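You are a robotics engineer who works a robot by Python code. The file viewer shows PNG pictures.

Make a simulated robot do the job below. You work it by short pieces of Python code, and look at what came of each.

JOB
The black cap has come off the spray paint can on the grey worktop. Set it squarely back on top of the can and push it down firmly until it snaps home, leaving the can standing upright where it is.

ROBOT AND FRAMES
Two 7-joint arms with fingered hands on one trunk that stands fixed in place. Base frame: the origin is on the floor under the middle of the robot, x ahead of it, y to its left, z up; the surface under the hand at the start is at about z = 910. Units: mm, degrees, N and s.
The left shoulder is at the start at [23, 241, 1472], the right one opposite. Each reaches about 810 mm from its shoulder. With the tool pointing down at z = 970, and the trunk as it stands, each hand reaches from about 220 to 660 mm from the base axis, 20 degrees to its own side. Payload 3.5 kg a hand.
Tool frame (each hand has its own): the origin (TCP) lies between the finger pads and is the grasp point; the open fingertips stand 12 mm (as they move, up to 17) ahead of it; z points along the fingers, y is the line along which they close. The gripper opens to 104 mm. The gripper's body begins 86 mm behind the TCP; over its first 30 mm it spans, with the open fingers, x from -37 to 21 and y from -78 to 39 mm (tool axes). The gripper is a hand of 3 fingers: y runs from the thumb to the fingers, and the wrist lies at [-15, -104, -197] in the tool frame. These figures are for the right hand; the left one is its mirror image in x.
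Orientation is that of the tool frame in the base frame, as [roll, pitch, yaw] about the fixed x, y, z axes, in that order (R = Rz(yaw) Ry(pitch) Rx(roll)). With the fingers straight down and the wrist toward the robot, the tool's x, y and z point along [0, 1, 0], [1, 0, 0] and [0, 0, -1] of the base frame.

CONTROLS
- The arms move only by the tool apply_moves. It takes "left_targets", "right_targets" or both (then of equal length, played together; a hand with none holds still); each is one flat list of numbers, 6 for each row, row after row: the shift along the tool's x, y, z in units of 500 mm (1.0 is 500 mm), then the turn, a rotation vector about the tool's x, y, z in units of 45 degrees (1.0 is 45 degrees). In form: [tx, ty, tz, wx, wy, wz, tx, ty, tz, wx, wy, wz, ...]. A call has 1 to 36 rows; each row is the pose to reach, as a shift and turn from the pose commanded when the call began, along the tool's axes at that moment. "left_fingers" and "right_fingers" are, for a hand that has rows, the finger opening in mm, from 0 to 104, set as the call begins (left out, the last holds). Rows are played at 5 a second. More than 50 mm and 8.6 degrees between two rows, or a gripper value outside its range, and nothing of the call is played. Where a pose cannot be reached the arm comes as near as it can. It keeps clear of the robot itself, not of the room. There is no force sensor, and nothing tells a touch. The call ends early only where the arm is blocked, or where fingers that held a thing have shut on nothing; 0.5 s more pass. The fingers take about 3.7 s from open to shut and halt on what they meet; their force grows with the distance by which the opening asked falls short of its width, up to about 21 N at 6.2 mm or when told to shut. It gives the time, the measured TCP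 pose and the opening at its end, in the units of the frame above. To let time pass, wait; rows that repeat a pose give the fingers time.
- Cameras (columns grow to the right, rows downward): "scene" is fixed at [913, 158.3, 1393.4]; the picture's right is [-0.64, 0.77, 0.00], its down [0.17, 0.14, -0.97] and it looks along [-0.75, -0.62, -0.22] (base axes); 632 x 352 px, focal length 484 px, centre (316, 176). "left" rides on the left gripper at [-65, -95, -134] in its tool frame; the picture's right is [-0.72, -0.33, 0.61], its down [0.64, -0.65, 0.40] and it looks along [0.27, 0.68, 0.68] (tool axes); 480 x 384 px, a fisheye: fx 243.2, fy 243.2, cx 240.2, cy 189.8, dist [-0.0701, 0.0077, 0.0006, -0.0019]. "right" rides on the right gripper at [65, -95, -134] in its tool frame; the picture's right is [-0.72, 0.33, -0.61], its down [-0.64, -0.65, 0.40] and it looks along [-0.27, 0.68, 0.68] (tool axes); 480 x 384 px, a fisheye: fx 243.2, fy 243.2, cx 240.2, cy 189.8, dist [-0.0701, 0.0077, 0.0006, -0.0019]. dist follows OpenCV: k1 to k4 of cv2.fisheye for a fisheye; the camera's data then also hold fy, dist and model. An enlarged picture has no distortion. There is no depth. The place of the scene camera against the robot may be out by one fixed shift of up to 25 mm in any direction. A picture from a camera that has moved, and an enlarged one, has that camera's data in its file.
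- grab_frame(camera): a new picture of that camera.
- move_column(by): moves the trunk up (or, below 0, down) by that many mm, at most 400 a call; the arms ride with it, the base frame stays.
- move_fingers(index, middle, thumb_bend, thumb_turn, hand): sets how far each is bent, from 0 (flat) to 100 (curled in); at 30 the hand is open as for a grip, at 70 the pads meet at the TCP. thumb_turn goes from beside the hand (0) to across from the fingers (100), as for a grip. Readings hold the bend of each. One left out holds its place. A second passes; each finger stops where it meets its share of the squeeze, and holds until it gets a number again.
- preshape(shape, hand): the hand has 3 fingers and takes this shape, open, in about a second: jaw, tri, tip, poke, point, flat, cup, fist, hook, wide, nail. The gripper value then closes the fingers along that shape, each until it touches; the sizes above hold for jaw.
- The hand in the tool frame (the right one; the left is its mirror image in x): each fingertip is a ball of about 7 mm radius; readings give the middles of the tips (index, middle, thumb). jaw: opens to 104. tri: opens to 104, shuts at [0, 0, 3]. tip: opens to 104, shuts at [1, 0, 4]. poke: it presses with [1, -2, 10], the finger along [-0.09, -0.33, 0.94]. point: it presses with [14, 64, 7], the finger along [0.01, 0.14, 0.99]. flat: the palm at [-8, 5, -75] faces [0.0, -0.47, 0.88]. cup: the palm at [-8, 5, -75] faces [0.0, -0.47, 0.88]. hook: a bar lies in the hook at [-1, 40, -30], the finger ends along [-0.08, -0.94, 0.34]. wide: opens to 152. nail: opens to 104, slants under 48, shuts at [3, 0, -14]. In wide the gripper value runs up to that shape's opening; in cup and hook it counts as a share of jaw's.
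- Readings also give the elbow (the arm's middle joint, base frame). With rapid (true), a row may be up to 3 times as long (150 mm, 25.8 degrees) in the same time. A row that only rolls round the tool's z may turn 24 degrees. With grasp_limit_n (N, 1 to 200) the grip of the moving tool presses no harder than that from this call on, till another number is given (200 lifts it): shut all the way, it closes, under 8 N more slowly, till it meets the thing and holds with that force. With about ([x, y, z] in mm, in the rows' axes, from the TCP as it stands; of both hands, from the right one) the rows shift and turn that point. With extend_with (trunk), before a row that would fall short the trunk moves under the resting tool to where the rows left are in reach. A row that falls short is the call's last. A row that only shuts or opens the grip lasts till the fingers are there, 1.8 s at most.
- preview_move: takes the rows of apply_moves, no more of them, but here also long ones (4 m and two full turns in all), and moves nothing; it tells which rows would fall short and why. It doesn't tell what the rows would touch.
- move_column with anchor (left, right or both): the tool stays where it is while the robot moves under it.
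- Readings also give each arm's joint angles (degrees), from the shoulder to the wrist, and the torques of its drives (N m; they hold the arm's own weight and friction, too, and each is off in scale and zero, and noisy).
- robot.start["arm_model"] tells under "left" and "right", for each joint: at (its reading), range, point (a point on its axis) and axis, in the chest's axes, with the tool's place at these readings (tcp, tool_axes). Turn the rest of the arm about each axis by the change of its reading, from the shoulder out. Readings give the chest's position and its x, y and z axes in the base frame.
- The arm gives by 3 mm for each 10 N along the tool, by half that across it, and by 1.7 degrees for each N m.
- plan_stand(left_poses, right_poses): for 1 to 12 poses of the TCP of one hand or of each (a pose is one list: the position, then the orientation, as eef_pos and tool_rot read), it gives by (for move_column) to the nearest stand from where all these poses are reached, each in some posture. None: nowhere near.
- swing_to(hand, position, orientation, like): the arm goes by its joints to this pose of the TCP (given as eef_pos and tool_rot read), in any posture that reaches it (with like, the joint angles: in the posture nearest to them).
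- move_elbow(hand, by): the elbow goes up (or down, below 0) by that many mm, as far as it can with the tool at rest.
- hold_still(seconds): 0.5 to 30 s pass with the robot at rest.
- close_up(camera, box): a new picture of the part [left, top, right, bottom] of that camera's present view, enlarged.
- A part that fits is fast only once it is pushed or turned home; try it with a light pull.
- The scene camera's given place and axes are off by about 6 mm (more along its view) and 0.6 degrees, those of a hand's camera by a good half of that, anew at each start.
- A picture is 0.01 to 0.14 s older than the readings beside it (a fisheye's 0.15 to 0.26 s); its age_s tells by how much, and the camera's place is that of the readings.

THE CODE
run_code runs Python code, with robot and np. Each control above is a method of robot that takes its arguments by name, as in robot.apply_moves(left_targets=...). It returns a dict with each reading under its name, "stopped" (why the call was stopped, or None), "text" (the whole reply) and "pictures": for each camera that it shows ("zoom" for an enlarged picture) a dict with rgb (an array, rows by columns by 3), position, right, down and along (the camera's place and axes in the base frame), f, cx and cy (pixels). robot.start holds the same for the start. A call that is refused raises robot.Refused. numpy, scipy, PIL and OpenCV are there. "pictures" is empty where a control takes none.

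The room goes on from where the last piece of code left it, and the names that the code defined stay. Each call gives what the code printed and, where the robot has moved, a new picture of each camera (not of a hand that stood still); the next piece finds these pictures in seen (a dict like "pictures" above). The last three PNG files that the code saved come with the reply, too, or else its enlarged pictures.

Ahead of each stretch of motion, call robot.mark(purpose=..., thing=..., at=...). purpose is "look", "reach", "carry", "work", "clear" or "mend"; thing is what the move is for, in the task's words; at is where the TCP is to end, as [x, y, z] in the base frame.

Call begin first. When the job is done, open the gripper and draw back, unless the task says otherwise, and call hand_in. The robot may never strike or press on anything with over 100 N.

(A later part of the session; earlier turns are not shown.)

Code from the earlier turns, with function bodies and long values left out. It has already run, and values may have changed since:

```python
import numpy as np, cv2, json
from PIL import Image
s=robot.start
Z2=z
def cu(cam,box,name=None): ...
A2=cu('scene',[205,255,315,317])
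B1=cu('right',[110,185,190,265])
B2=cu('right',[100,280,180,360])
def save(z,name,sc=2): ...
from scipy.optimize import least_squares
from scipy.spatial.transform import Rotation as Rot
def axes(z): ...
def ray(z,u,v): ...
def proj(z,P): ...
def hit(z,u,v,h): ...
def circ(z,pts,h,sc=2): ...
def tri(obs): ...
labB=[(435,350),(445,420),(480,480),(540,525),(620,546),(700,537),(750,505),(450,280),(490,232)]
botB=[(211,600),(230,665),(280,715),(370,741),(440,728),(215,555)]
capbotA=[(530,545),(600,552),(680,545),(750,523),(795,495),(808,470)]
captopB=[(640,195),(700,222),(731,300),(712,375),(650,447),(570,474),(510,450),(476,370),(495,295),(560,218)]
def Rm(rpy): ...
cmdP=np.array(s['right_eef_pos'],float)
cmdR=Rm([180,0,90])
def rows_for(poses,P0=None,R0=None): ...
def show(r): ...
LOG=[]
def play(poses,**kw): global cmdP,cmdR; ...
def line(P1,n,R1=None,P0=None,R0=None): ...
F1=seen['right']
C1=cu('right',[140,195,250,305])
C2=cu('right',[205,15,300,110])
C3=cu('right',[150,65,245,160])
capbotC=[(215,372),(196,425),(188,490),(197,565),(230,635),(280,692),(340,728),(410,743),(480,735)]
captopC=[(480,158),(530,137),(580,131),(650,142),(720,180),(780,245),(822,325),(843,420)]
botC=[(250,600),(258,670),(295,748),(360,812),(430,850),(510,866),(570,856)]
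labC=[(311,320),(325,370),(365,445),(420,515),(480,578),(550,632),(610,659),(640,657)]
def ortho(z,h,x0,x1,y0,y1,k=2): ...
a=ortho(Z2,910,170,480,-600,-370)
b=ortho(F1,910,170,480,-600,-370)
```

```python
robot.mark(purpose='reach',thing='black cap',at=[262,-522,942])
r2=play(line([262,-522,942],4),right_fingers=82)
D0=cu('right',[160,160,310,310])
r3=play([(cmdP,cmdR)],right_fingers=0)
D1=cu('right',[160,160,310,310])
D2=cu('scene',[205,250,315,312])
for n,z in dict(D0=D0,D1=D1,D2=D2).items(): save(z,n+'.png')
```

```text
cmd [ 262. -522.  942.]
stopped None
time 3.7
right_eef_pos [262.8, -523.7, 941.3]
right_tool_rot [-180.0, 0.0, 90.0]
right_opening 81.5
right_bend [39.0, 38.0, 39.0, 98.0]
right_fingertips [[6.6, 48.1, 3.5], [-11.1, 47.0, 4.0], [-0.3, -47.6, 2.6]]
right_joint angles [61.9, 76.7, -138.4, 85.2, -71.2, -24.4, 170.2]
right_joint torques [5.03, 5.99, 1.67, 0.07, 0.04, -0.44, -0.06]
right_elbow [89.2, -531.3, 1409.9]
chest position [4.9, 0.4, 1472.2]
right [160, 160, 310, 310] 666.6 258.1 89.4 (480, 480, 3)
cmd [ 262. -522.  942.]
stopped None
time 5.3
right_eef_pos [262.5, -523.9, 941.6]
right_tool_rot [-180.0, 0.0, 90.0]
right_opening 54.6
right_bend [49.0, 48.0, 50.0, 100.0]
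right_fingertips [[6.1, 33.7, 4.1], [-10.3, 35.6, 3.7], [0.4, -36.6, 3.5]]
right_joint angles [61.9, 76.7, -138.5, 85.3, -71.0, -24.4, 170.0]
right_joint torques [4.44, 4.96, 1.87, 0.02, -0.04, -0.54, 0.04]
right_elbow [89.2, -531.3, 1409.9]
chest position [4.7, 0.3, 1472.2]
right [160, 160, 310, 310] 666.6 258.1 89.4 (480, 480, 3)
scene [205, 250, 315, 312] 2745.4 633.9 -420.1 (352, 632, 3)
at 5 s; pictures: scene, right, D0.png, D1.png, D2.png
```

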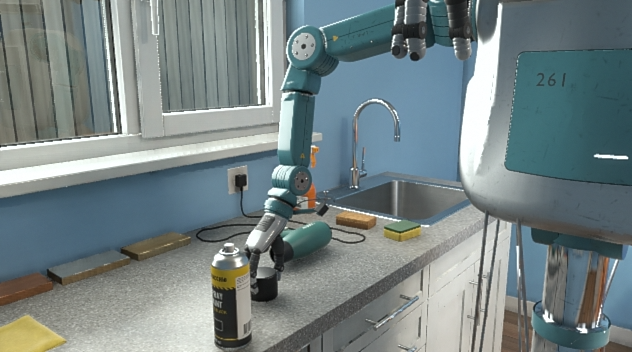

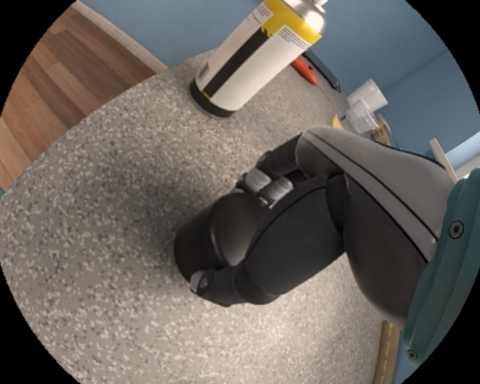

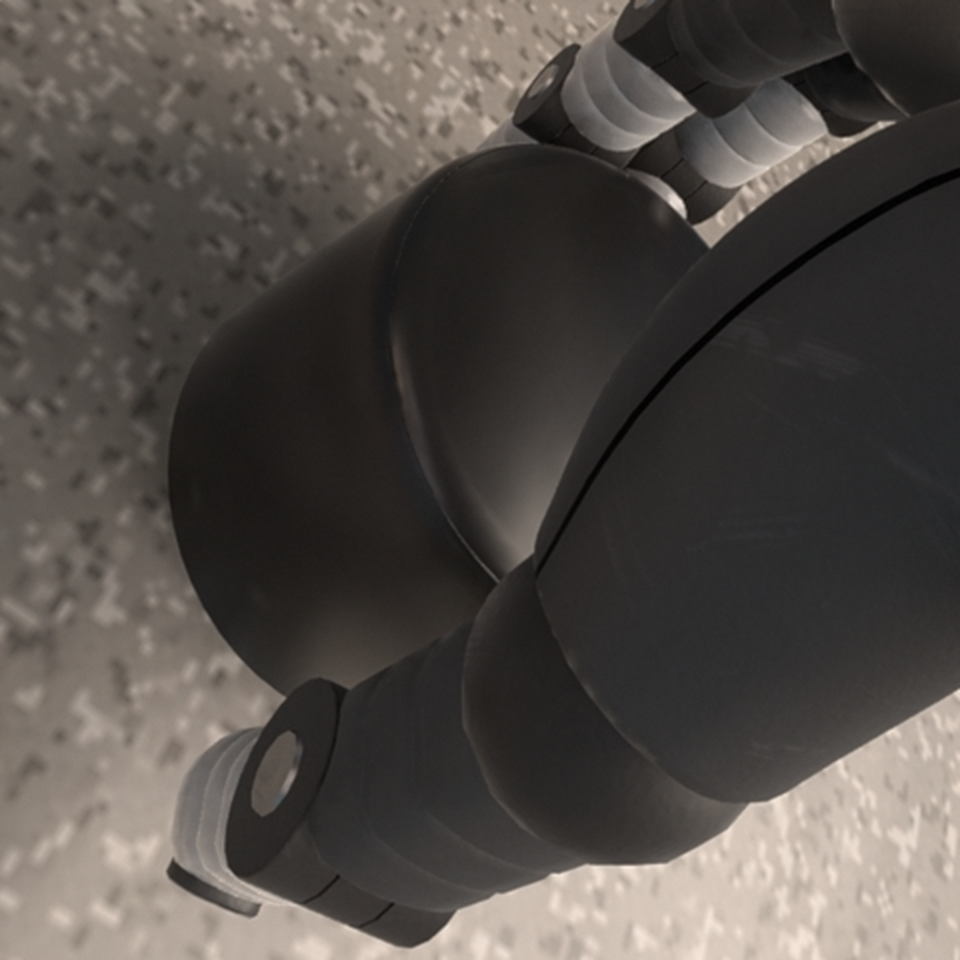

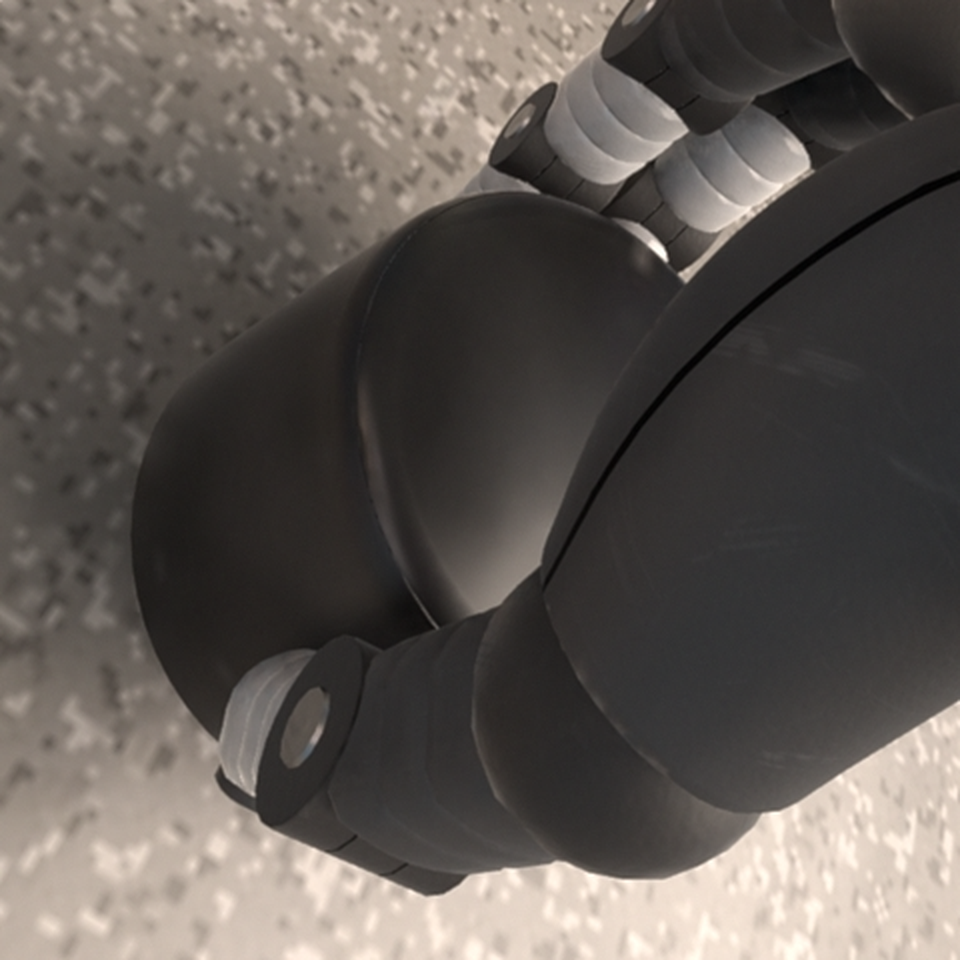

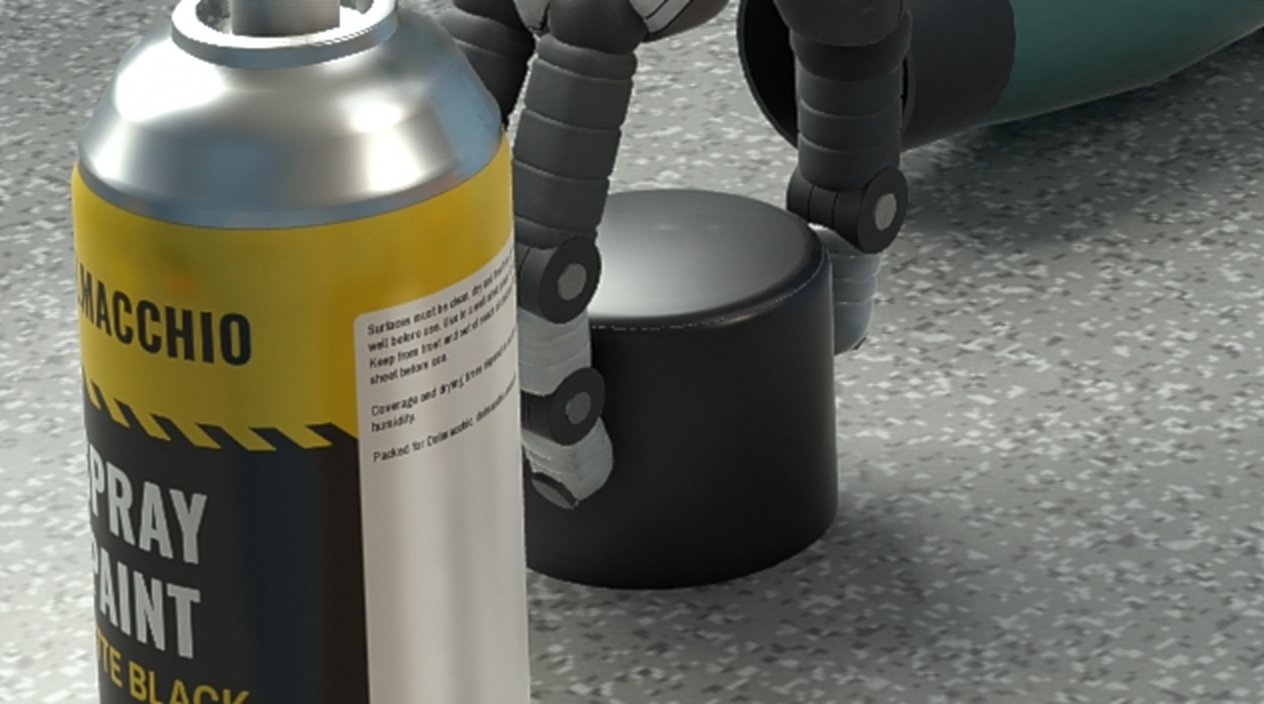

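```python
from scipy.spatial import ConvexHull
from scipy.ndimage import map_coordinates, gaussian_filter
TH=np.linspace(0,2*np.pi,240,endpoint=False)
def solid(prof,c,tilt=(0,0)):
    R=Rot.from_rotvec(np.radians([tilt[0],tilt[1],0])).as_matrix()
    P=np.vstack([np.c_[r*np.cos(TH),r*np.sin(TH),np.full(TH.size,h)] for r,h in prof])
    return P@R.T+np.array(c)
def capprof(rb,rt,H,e):
    return [(rb,0)]+[(rt-e+e*np.cos(a),H-e+e*np.sin(a)) for a in np.linspace(0,np.pi/2,7)]
def sdist(z,P,pts):
    h=ConvexHull(proj(z,P)); d=pts@h.equations[:,:2].T+h.equations[:,2]
    return d.max(1)
def refine(z,poly,sc=2,w=3,step=8,minc=2.0):
    im=gaussian_filter(z['rgb'].astype(float),(0.7,0.7,0)); poly=np.array(poly,float)/sc; out=[]
    from scipy.interpolate import CubicSpline
    L=np.r_[0,np.cumsum(np.linalg.norm(np.diff(poly,axis=0),axis=1))]; cs=CubicSpline(L,poly,bc_type='natural')
    for l in np.linspace(0,L[-1],max(2,int(L[-1]/step))):
        p=cs(l);t=cs(l,1);t/=np.linalg.norm(t);n=np.array([-t[1],t[0]]); ss=np.arange(-w,w+.01,.1)
        pr=0
        for o in (-1.5,0,1.5):
            q=p+o*t+ss[:,None]*n-0.5
            pr=pr+np.array([map_coordinates(im[...,c],[q[:,1],q[:,0]],order=3,mode='nearest',prefilter=False) for c in range(3)])/3
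        g=np.linalg.norm(np.gradient(pr,.1,axis=1),axis=0); i=g.argmax()
        if 1<i<len(ss)-2 and g[i]>minc: out.append(p+ss[i]*n)
    return np.array(out).reshape(-1,2)
def edges(z,polys,**k): return np.vstack([refine(z,p,**k) for p in polys])
def overlay(z,Ps,pts,name,sc=2,curves=()):
    im=cv2.resize(z['rgb'],None,fx=sc,fy=sc,interpolation=cv2.INTER_CUBIC)
    im=(255*(im/255.)**0.7).astype(np.uint8)
    for P in Ps:
        uv=proj(z,P);h=ConvexHull(uv); cv2.polylines(im,[((uv[h.vertices]*sc-.5)*16).astype(np.int32)],True,(0,255,0),1,cv2.LINE_AA,4)
    for P in curves:
        uv=proj(z,P); cv2.polylines(im,[((uv*sc-.5)*16).astype(np.int32)],True,(0,255,255),1,cv2.LINE_AA,4)
    for p in pts: cv2.circle(im,tuple((p*sc).astype(int).tolist()),2,(255,0,0),-1)
    Image.fromarray(im).save(name)
eC1=edges(C1,[capbotC,captopC,[(300,275),(370,228),(440,180)]])
eD0=edges(D0,[[(195,362),(175,415),(168,475),(178,550),(205,612),(245,663),(280,691)],[(250,305),(330,246),(410,187)],[(450,164),(490,148),(540,144),(590,154),(620,167)]])
eA2=edges(A2,[capbotA,[(808,450),(805,350),(802,240)],[(795,200),(760,170),(700,153),(650,150),(560,160),(525,171)]])
eB2=edges(B2,[[(600,199),(640,195),(700,222),(731,300),(712,375),(650,447),(570,474),(530,465)]])
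def shifted(z,d): 
    z=dict(z); z['position']=z['position']+np.array(d); return z
def f(p):
    pr=capprof(*p[:4]); res=[]
    res.append(sdist(C1,solid(pr,[p[4],p[5],909]),eC1)*0.25)
    res.append(sdist(D0,solid(pr,[p[6],p[7],p[8]]),eD0)*0.25)
    res.append(sdist(A2,solid(pr,[p[9],p[10],p[11]]),eA2)*0.35)
    res.append([(p[11]-909)*0.03])
    return np.concatenate(res)
o=least_squares(f,[32.6,32,52,3,261.5,-523.4,261.5,-523.4,909,255,-546,910],loss='soft_l1',f_scale=0.15,diff_step=1e-5)
print(o.x.round(2),np.sqrt((o.fun**2).mean()))
CAP=o.x[:4].copy(); p=o.x; fit0=p.copy()
overlay(C1,[solid(capprof(*CAP),[p[4],p[5],909])],eC1,'o1.png'); overlay(A2,[solid(capprof(*CAP),p[9:12])],eA2,'o2.png')
polyD1=[[(160,415),(138,470),(132,535),(142,610),(172,678),(212,730)],[(210,360),(290,300),(380,238)],[(410,219),(440,204),(480,194),(525,192)]]
eD1=edges(D1,polyD1)
eD2=edges(D2,[[(535,572),(590,585),(660,589),(740,579),(800,553),(832,520)],[(837,490),(834,420),(833,365)],[(780,205),(730,192),(680,189),(615,193)]])
sh=p[9:12]-np.array([p[4],p[5],909]); print('scene offset',sh)
def g(q,both=True):
    P=solid(capprof(*CAP),q[:3],q[3:5])
    return np.r_[sdist(D1,P,eD1)*.25, sdist(D2,P+p[9:12]-p[6:9],eD2)*.35 if both else []]
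for b in (False,True):
    o=least_squares(g,[255,-523,909,0.1,0.1],args=(b,),loss='soft_l1',f_scale=.15); print(o.x.round(2),np.sqrt((o.fun**2).mean()))
overlay(D1,[solid(capprof(*CAP),o.x[:3],o.x[3:])],eD1,'o3.png'); fitD1=o.x.copy()
```

```text
[  32.81   32.18   51.99    4.87  262.05 -523.71  263.94 -523.73  914.81
  260.93 -538.37  915.1 ] 0.1099585397121657
scene offset [ -1.1181866  -14.65451107   6.09982156]
[ 2.5413e+02 -5.2423e+02  9.1505e+02 -5.3000e-01  1.7000e-01] 0.12292905282560017
[ 2.5416e+02 -5.2408e+02  9.1488e+02  3.6000e-01  9.1000e-01] 0.3156730908312744
at 5 s; pictures: o1.png, o2.png, o3.png
```

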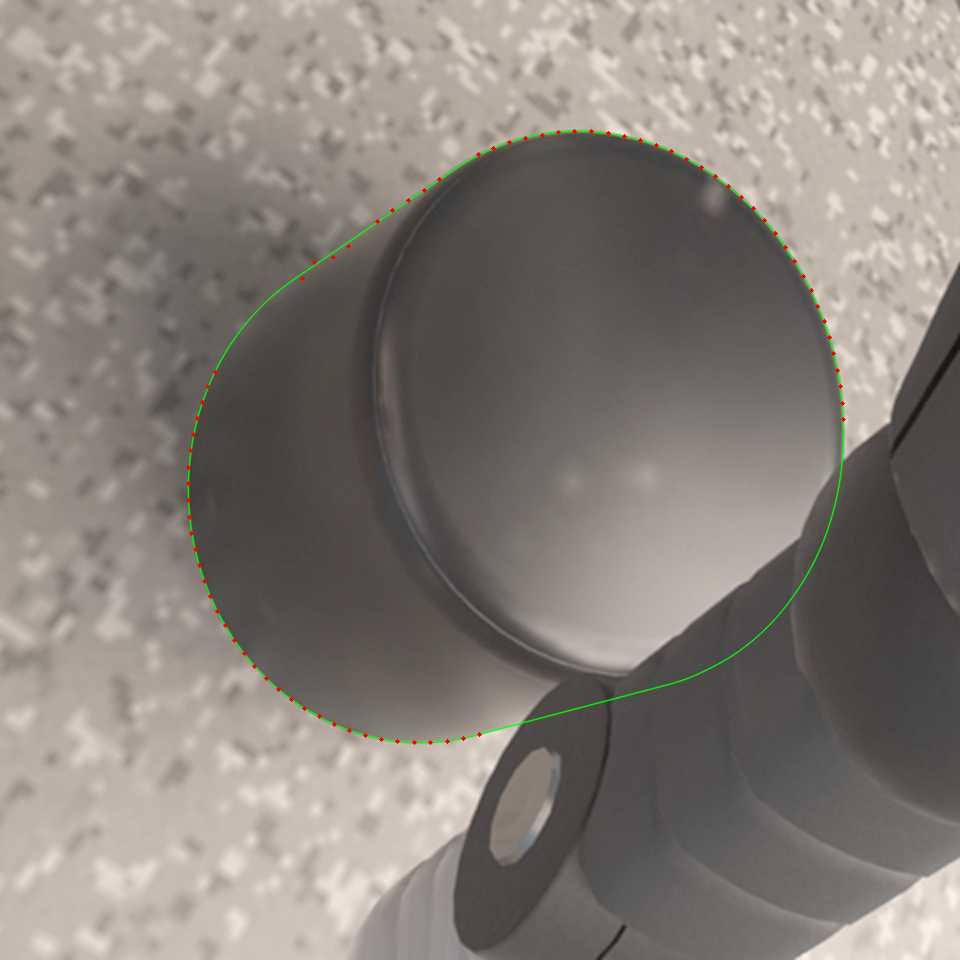

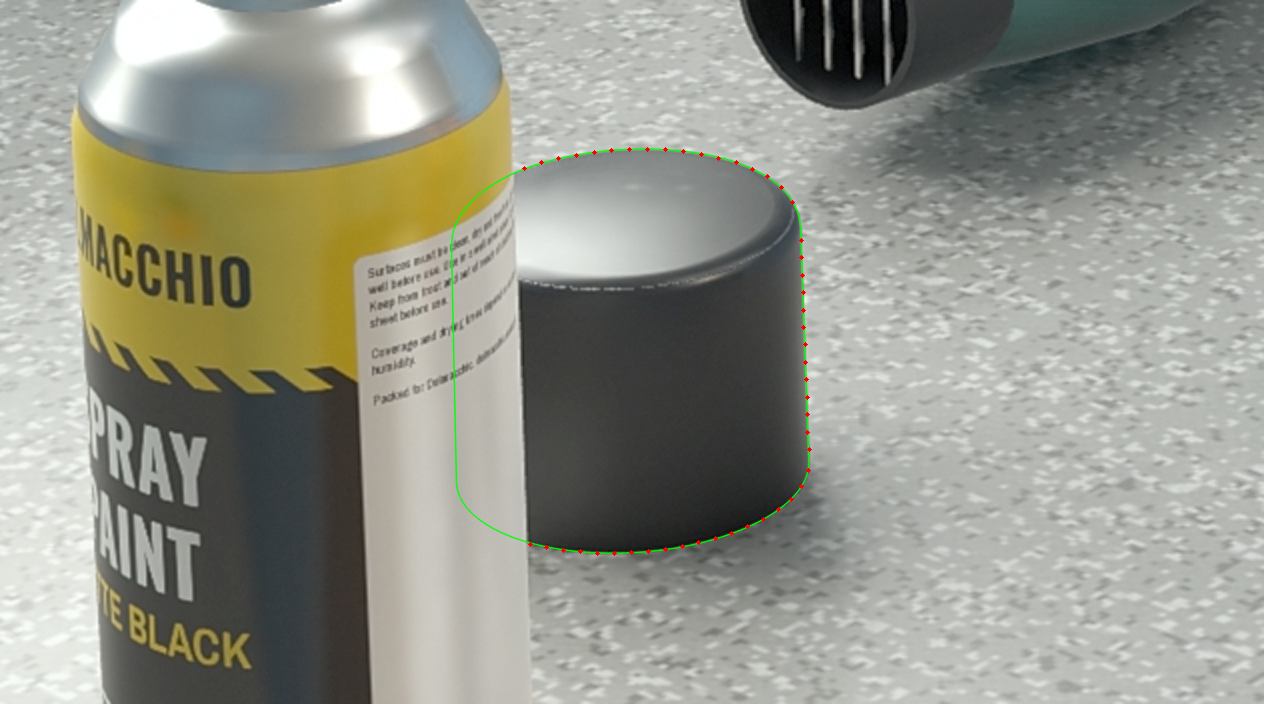

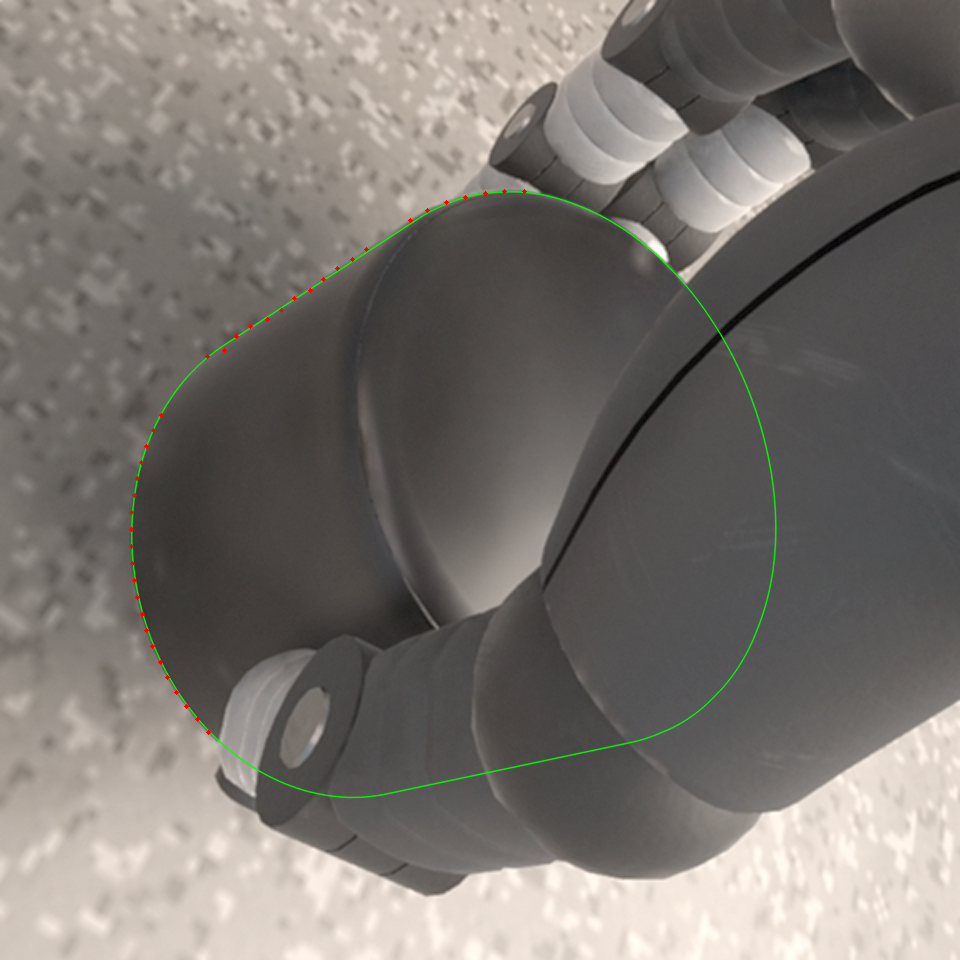

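```python
F3=robot.grab_frame(camera='right')['pictures']['right']
D3=cu('right',[90,90,220,220]); D4=cu('right',[170,40,290,160]); D5=cu('right',[40,170,170,300])
sift=cv2.SIFT_create(contrastThreshold=0.02)
def match(za,zb,h=910,box=(150,520,-620,-380),k=2,tol=15):
    a=cv2.cvtColor(ortho(za,h,*box,k=k),cv2.COLOR_RGB2GRAY);b=cv2.cvtColor(ortho(zb,h,*box,k=k),cv2.COLOR_RGB2GRAY)
    hp=lambda im:cv2.GaussianBlur(im.astype(np.float32),(0,0),1.2)-cv2.GaussianBlur(im.astype(np.float32),(0,0),6)
    A=hp(a);B=hp(b);w=20;S=tol*k;out=[]
    for y in range(w+S,a.shape[0]-w-S,16):
        for x in range(w+S,a.shape[1]-w-S,16):
            if a[y-w-4:y+w+4,x-w-4:x+w+4].min()<25: continue
            c=cv2.matchTemplate(B[y-w-S:y+w+S,x-w-S:x+w+S],A[y-w:y+w,x-w:x+w],cv2.TM_CCOEFF_NORMED)
            _,m,_,(i,j)=cv2.minMaxLoc(c)
            if m<0.75 or min(i,j)<1 or max(i,j)>=2*S: continue
            c2=c.copy();c2[max(0,j-5):j+6,max(0,i-5):i+6]=0
            if c2.max()>0.55: continue
            dx=i-S+0.5*(c[j,i-1]-c[j,i+1])/(c[j,i-1]-2*c[j,i]+c[j,i+1]);dy=j-S+0.5*(c[j-1,i]-c[j+1,i])/(c[j-1,i]-2*c[j,i]+c[j+1,i])
            out.append([box[0]+x/k,box[2]+y/k,box[0]+(x+dx)/k,box[2]+(y+dy)/k])
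    return np.array(out).reshape(-1,4)
def relpose(As,Bs,h=910,**kw):
    M=np.vstack([match(a,b,h,**kw) for a in As for b in Bs]); n=len(M)
    Pa=np.c_[M[:,:2],np.full(n,h)]; d=np.c_[M[:,2:],np.full(n,h)]-Bs[0]['position']
    def f(p):
        dd=Rot.from_rotvec(np.radians(p[3:])).apply(d); c=Bs[0]['position']+p[:3]
        return ((c+dd*((h-c[2])/dd[:,2])[:,None])-Pa)[:,:2].ravel()
    o=least_squares(f,np.zeros(6),loss='soft_l1',f_scale=.2)
    print(n,'dpos',o.x[:3].round(2),'drot',o.x[3:].round(2),'rms',np.median(abs(o.fun)).round(3),'mean shift',(M[:,2:]-M[:,:2]).mean(0).round(2))
    return o.x
for h in (905,910,915,920):
    print(h)
    relpose([Z2,B1,B2],[C1,C3,F1],h); relpose([Z2,B1,B2],[D3,D4,D5,D1],h)
```

```text
right [90, 90, 220, 220] 660.3 535.0 368.3 (480, 480, 3)
right [170, 40, 290, 160] 744.8 280.9 571.7 (480, 480, 3)
right [40, 170, 170, 300] 445.5 613.4 96.9 (480, 480, 3)
905
792 dpos [-2.79 -1.24 -1.04] drot [-0.07 -0.04  0.08] rms 0.068 mean shift [2.6  1.19]
782 dpos [-3.1  -1.66 -8.22] drot [-0.02 -0.11 -0.01] rms 0.059 mean shift [7.55 1.45]
910
773 dpos [-2.15 -0.83  1.76] drot [-0.04 -0.03  0.09] rms 0.073 mean shift [0.81 0.6 ]
861 dpos [-2.51 -1.22 -4.82] drot [ 0.02 -0.11 -0.02] rms 0.04 mean shift [5.21 0.58]
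915
760 dpos [-1.54 -0.18  4.55] drot [-0.07 -0.03  0.09] rms 0.077 mean shift [-1.17  0.54]
832 dpos [-1.93 -0.7  -1.44] drot [ 0.03 -0.11 -0.02] rms 0.032 mean shift [2.22 0.36]
920
740 dpos [-0.97  0.39  7.3 ] drot [-0.07 -0.04  0.09] rms 0.083 mean shift [-2.92  0.11]
822 dpos [-1.37 -0.2   1.99] drot [ 0.04 -0.12 -0.02] rms 0.038 mean shift [-1.01 -0.38]
at 5 s; pictures: 023_zoom.png, 024_zoom.png, 025_zoom.png
```

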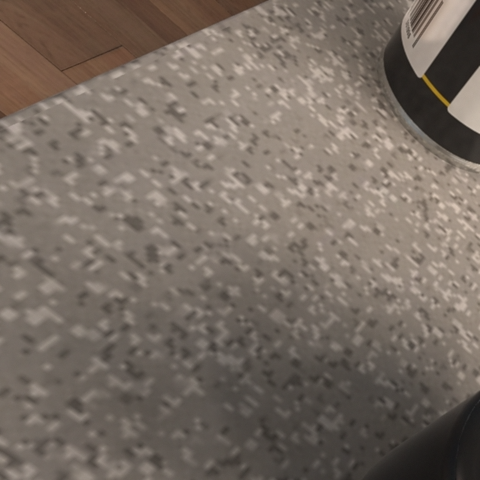

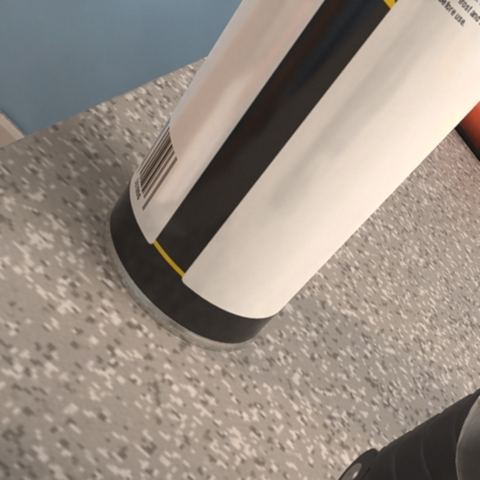

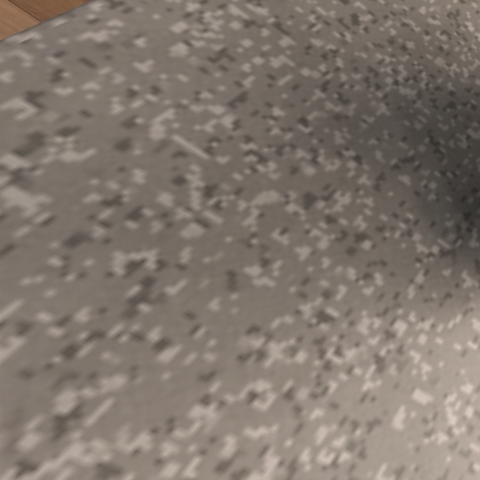

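```python
import time
def bez(ctrl,n,R=None):
    from math import comb
    ctrl=np.array(ctrl,float);m=len(ctrl)-1;t=np.linspace(0,1,500)
    C=sum(comb(m,i)*(t**i*(1-t)**(m-i))[:,None]*ctrl[i] for i in range(m+1))
    L=np.r_[0,np.cumsum(np.linalg.norm(np.diff(C,axis=0),axis=1))];u=np.arange(1,n+1)/n;u=(3*u*u-2*u**3)*L[-1]
    return [(np.array([np.interp(x,L,C[:,k]) for k in range(3)]),cmdR if R is None else R) for x in u]
path=bez([cmdP,[262,-522,1120],[300,-502,1175],[400,-449,1165],[419,-438.7,1133]],13)
for P,_ in path: print(P.round(0),np.hypot(P[0]-410,P[1]+438).round(0))
pv=robot.preview_move(right_targets=rows_for(path)); print(pv['text'])
if 'every row is in reach' in pv['text']:
    robot.mark(purpose='carry',thing='black cap',at=[419,-439,1085])
    r4=play(path)
    time.sleep(0.6)
    E1=cu('right',[130,170,280,320]); E2=cu('scene',[165,190,297,275]); print(E1['position'],E1['age_s'])
    save(E1,'E1.png');save(E2,'E2.png')
```

```text
[ 262. -522.  948.] 170.0
[ 262. -522.  964.] 170.0
[ 263. -521.  988.] 169.0
[ 266. -520. 1018.] 166.0
[ 271. -517. 1053.] 160.0
[ 281. -512. 1090.] 148.0
[ 300. -502. 1122.] 128.0
[ 327. -488. 1145.] 97.0
[ 357. -472. 1154.] 63.0
[ 384. -458. 1153.] 33.0
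[ 404. -447. 1146.] 11.0
[ 416. -440. 1137.] 6.0
[ 419. -439. 1133.] 9.0
every row is in reach
right fingertips at the last pose, as now bent (base frame): [[453.0, -433.0, 1129.0], [455.0, -450.0, 1129.0], [382.0, -439.0, 1130.0]]
cmd [ 419.  -438.7 1133. ]
stopped stopped in row 7 (right hand): the held thing left the tool; the commanded pose is now the measured one
time 7.2
right_eef_pos [291.9, -509.4, 1111.5]
right_tool_rot [-179.9, 0.1, 90.0]
right_opening 18.9
right_bend [63.0, 60.0, 64.0, 100.0]
right_fingertips [[5.5, 15.1, 3.8], [-10.8, 21.1, 3.8], [-0.3, -15.9, 2.6]]
right_joint angles [17.4, 106.0, -68.2, 113.8, 6.5, -8.9, 89.3]
right_joint torques [3.25, 10.82, 3.82, 0.17, -0.11, 0.18, 0.07]
right_elbow [15.4, -536.2, 1529.9]
chest position [2.4, -0.5, 1472.0]
right [130, 170, 280, 320] 625.1 360.5 55.7 (480, 480, 3)
scene [165, 190, 297, 275] 2002.5 668.0 -58.0 (352, 632, 3)
[ 197.  -443.6 1246.6] 0.231
at 8 s; pictures: scene, right, E1.png, E2.png
```

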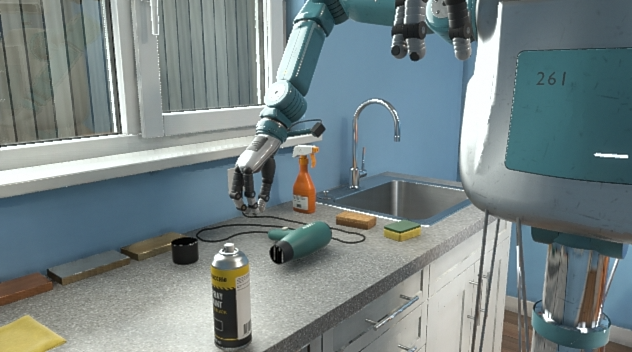

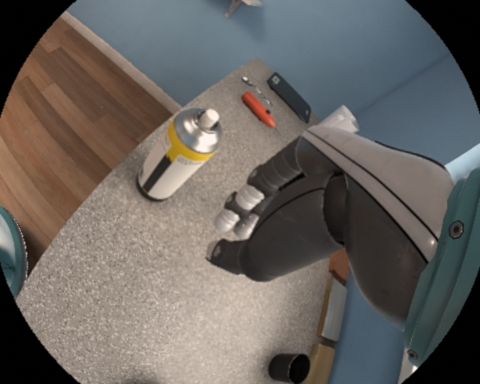

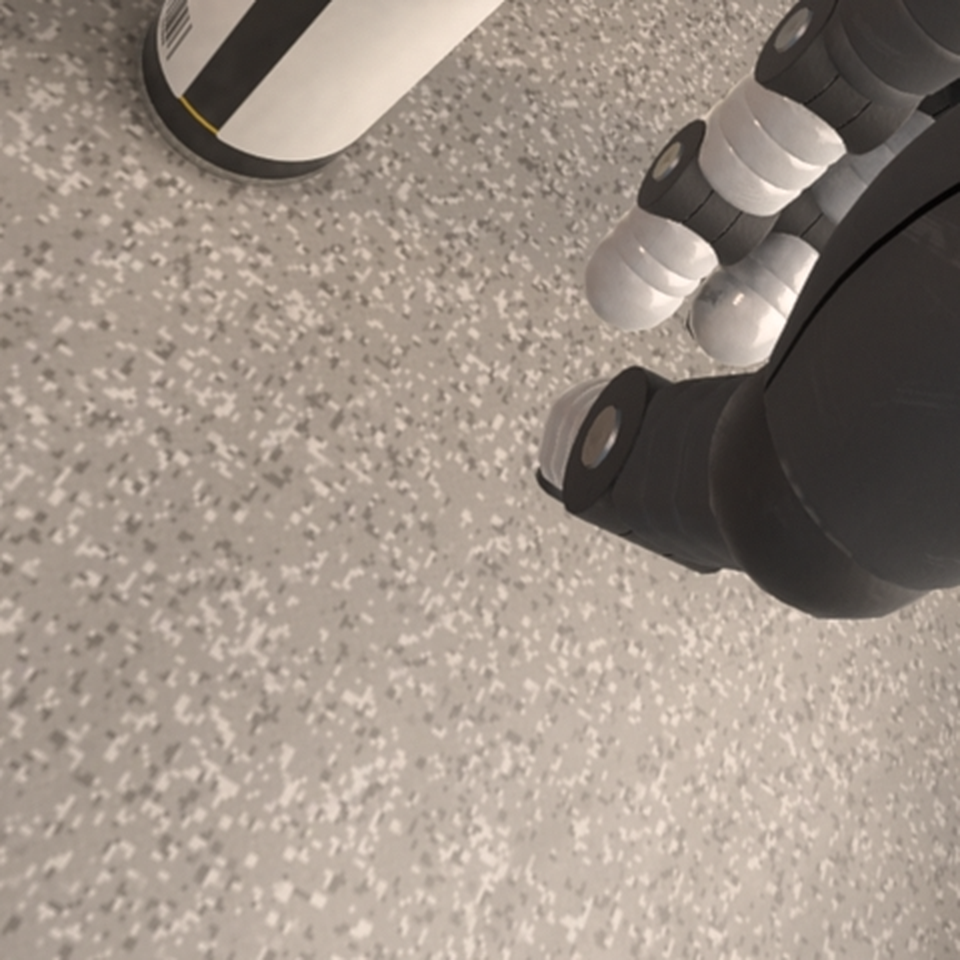

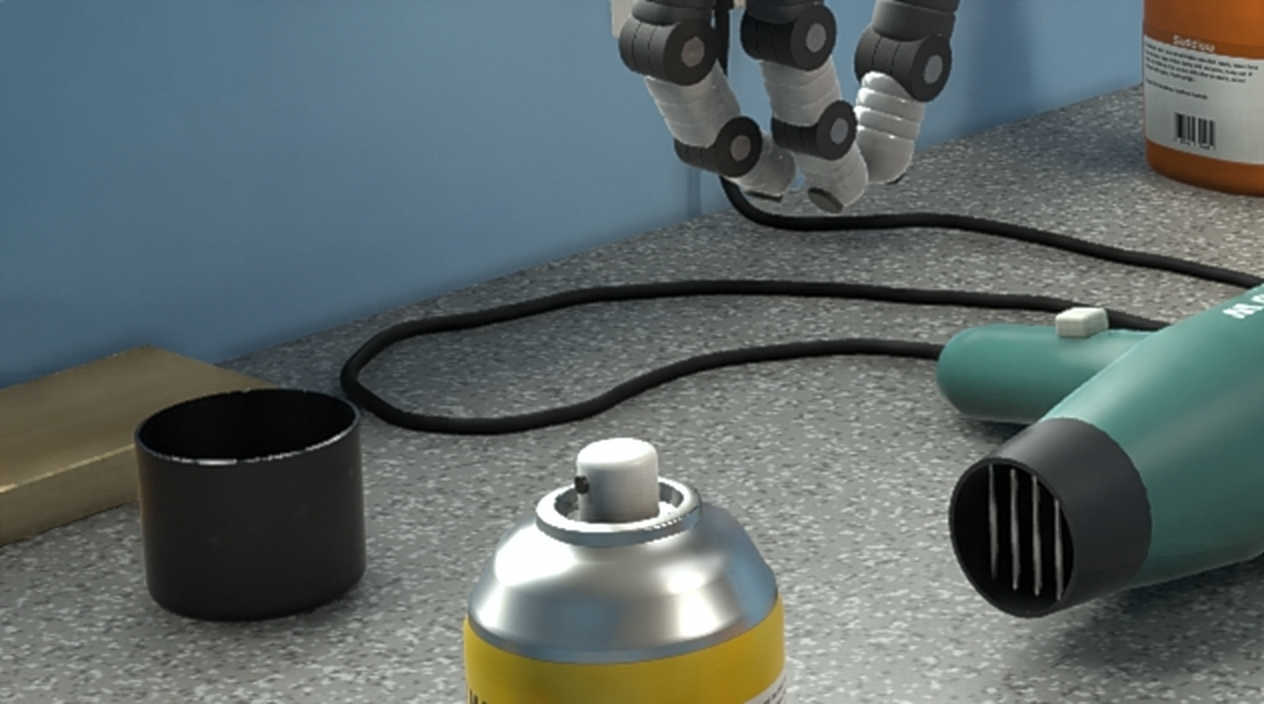

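```python
g=robot.grab_frame(camera='right'); print(g['text']); F4=g['pictures']['right']
cmdP=np.array(r4['right_eef_pos'],float); cmdR=Rm(r4['right_tool_rot'])
def ball(c,r=7):
    u=np.random.RandomState(0).randn(1500,3);u/=np.linalg.norm(u,axis=1)[:,None];return c+r*u
def tips(r): return np.array(r['right_eef_pos'])+np.array(r['right_fingertips'])@Rm(r['right_tool_rot']).T
overlay(D0,[ball(t) for t in tips(r2)],[],'o1.png')
overlay(D1,[ball(t) for t in tips(r3)],[],'o2.png')
overlay(shifted(D2,[2,15,0]),[ball(t) for t in tips(r3)]+[solid(capprof(*CAP),[254,-524,915])],[],'o3.png')
```

```text
taken
at 8 s; pictures: o1.png, o2.png, o3.png
```

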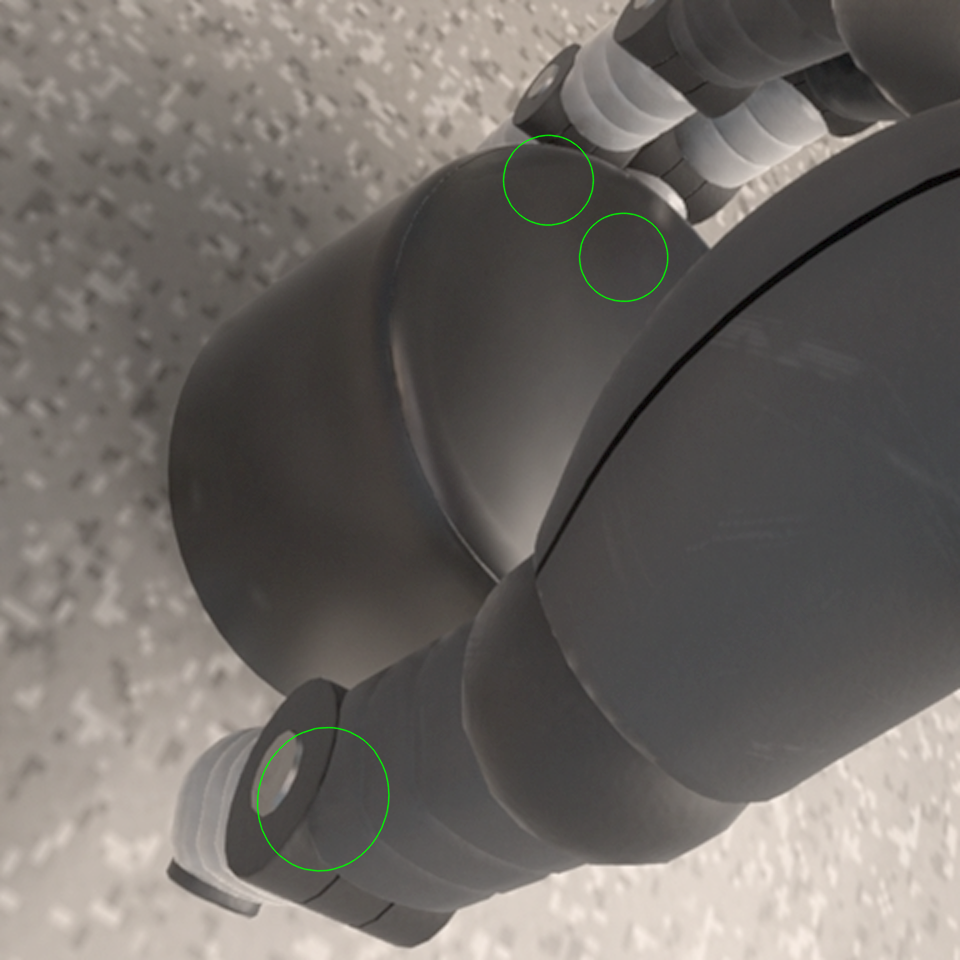

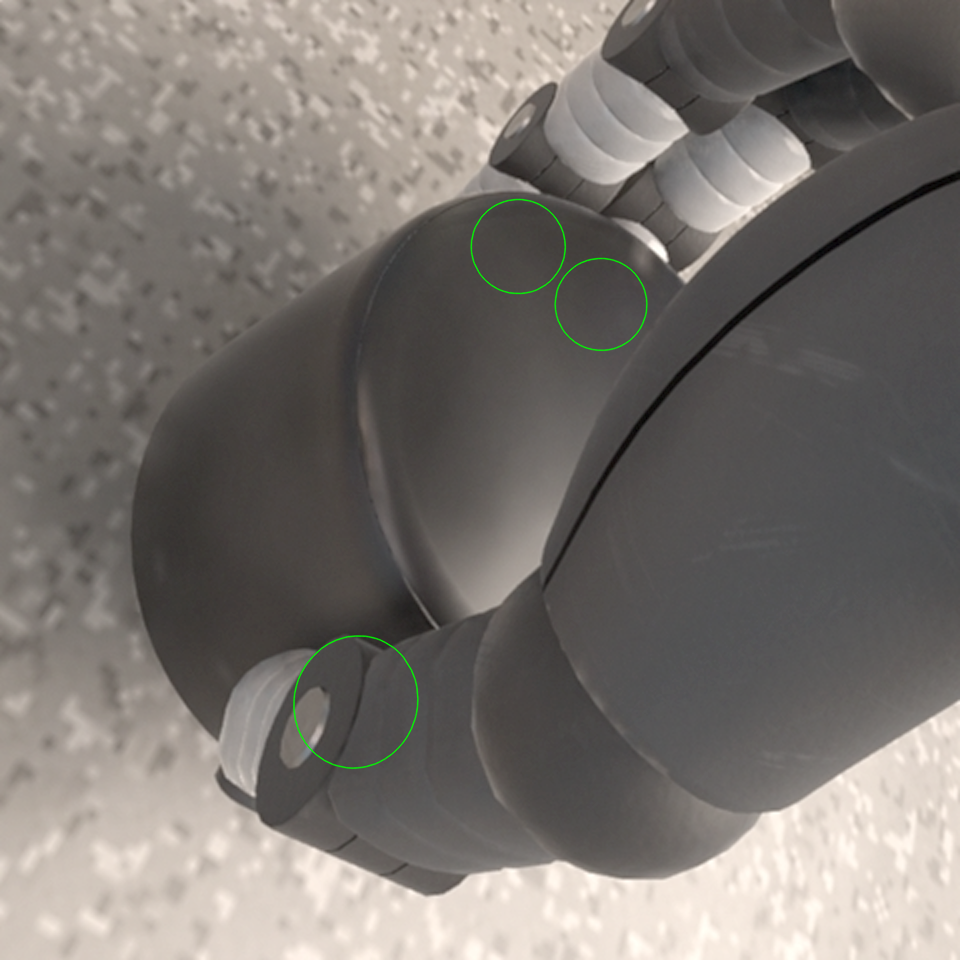

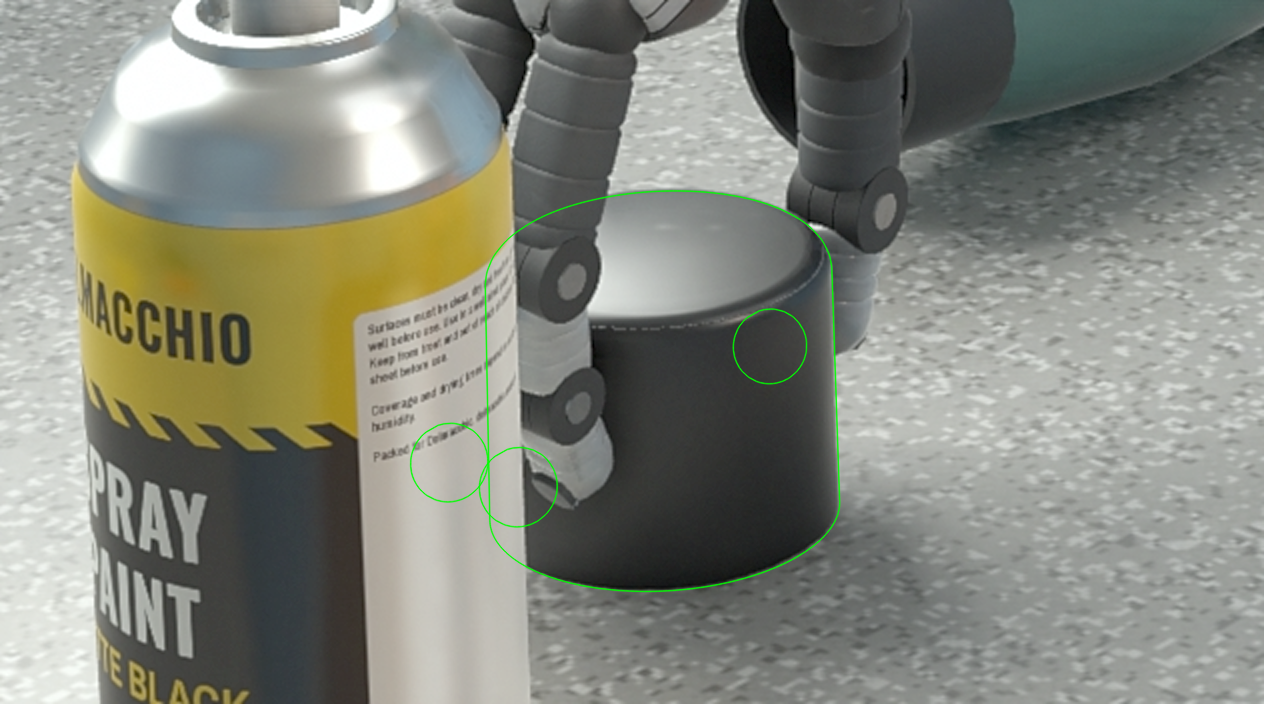

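```python
pv=robot.preview_move(right_targets=[0]*6); print(pv['text'], [k for k in pv.keys()])
G1=cu('right',[195,195,275,275]); G2=cu('scene',[215,175,295,220]); G3=cu('scene',[385,15,485,71])
overlay(G1,[ball(t) for t in tips(r4)],[],'o1.png')
overlay(shifted(G2,[2,15,0]),[ball(t) for t in tips(r4)],[],'o2.png')
tl=np.array(s['left_eef_pos'])+np.array(s['left_fingertips'])@Rm(s['left_tool_rot']).T
overlay(shifted(G3,[2,15,0]),[ball(t) for t in tl],[],'o3.png')
```

```text
every row is in reach
right fingertips at the last pose, as now bent (base frame): [[299.0, -502.0, 1107.0], [306.0, -519.0, 1108.0], [283.0, -508.0, 1109.0]] ['stopped', 'text', 'every row is in reach', 'right fingertips at the last pose, as now bent (base frame)', 'pictures']
right [195, 195, 275, 275] 1358.3 271.6 -29.1 (480, 480, 3)
scene [215, 175, 295, 220] 3782.5 793.2 7.8 (352, 632, 3)
scene [385, 15, 485, 71] 3039.5 -432.0 1012.0 (352, 632, 3)
at 8 s; pictures: scene, o1.png, o2.png, o3.png
```

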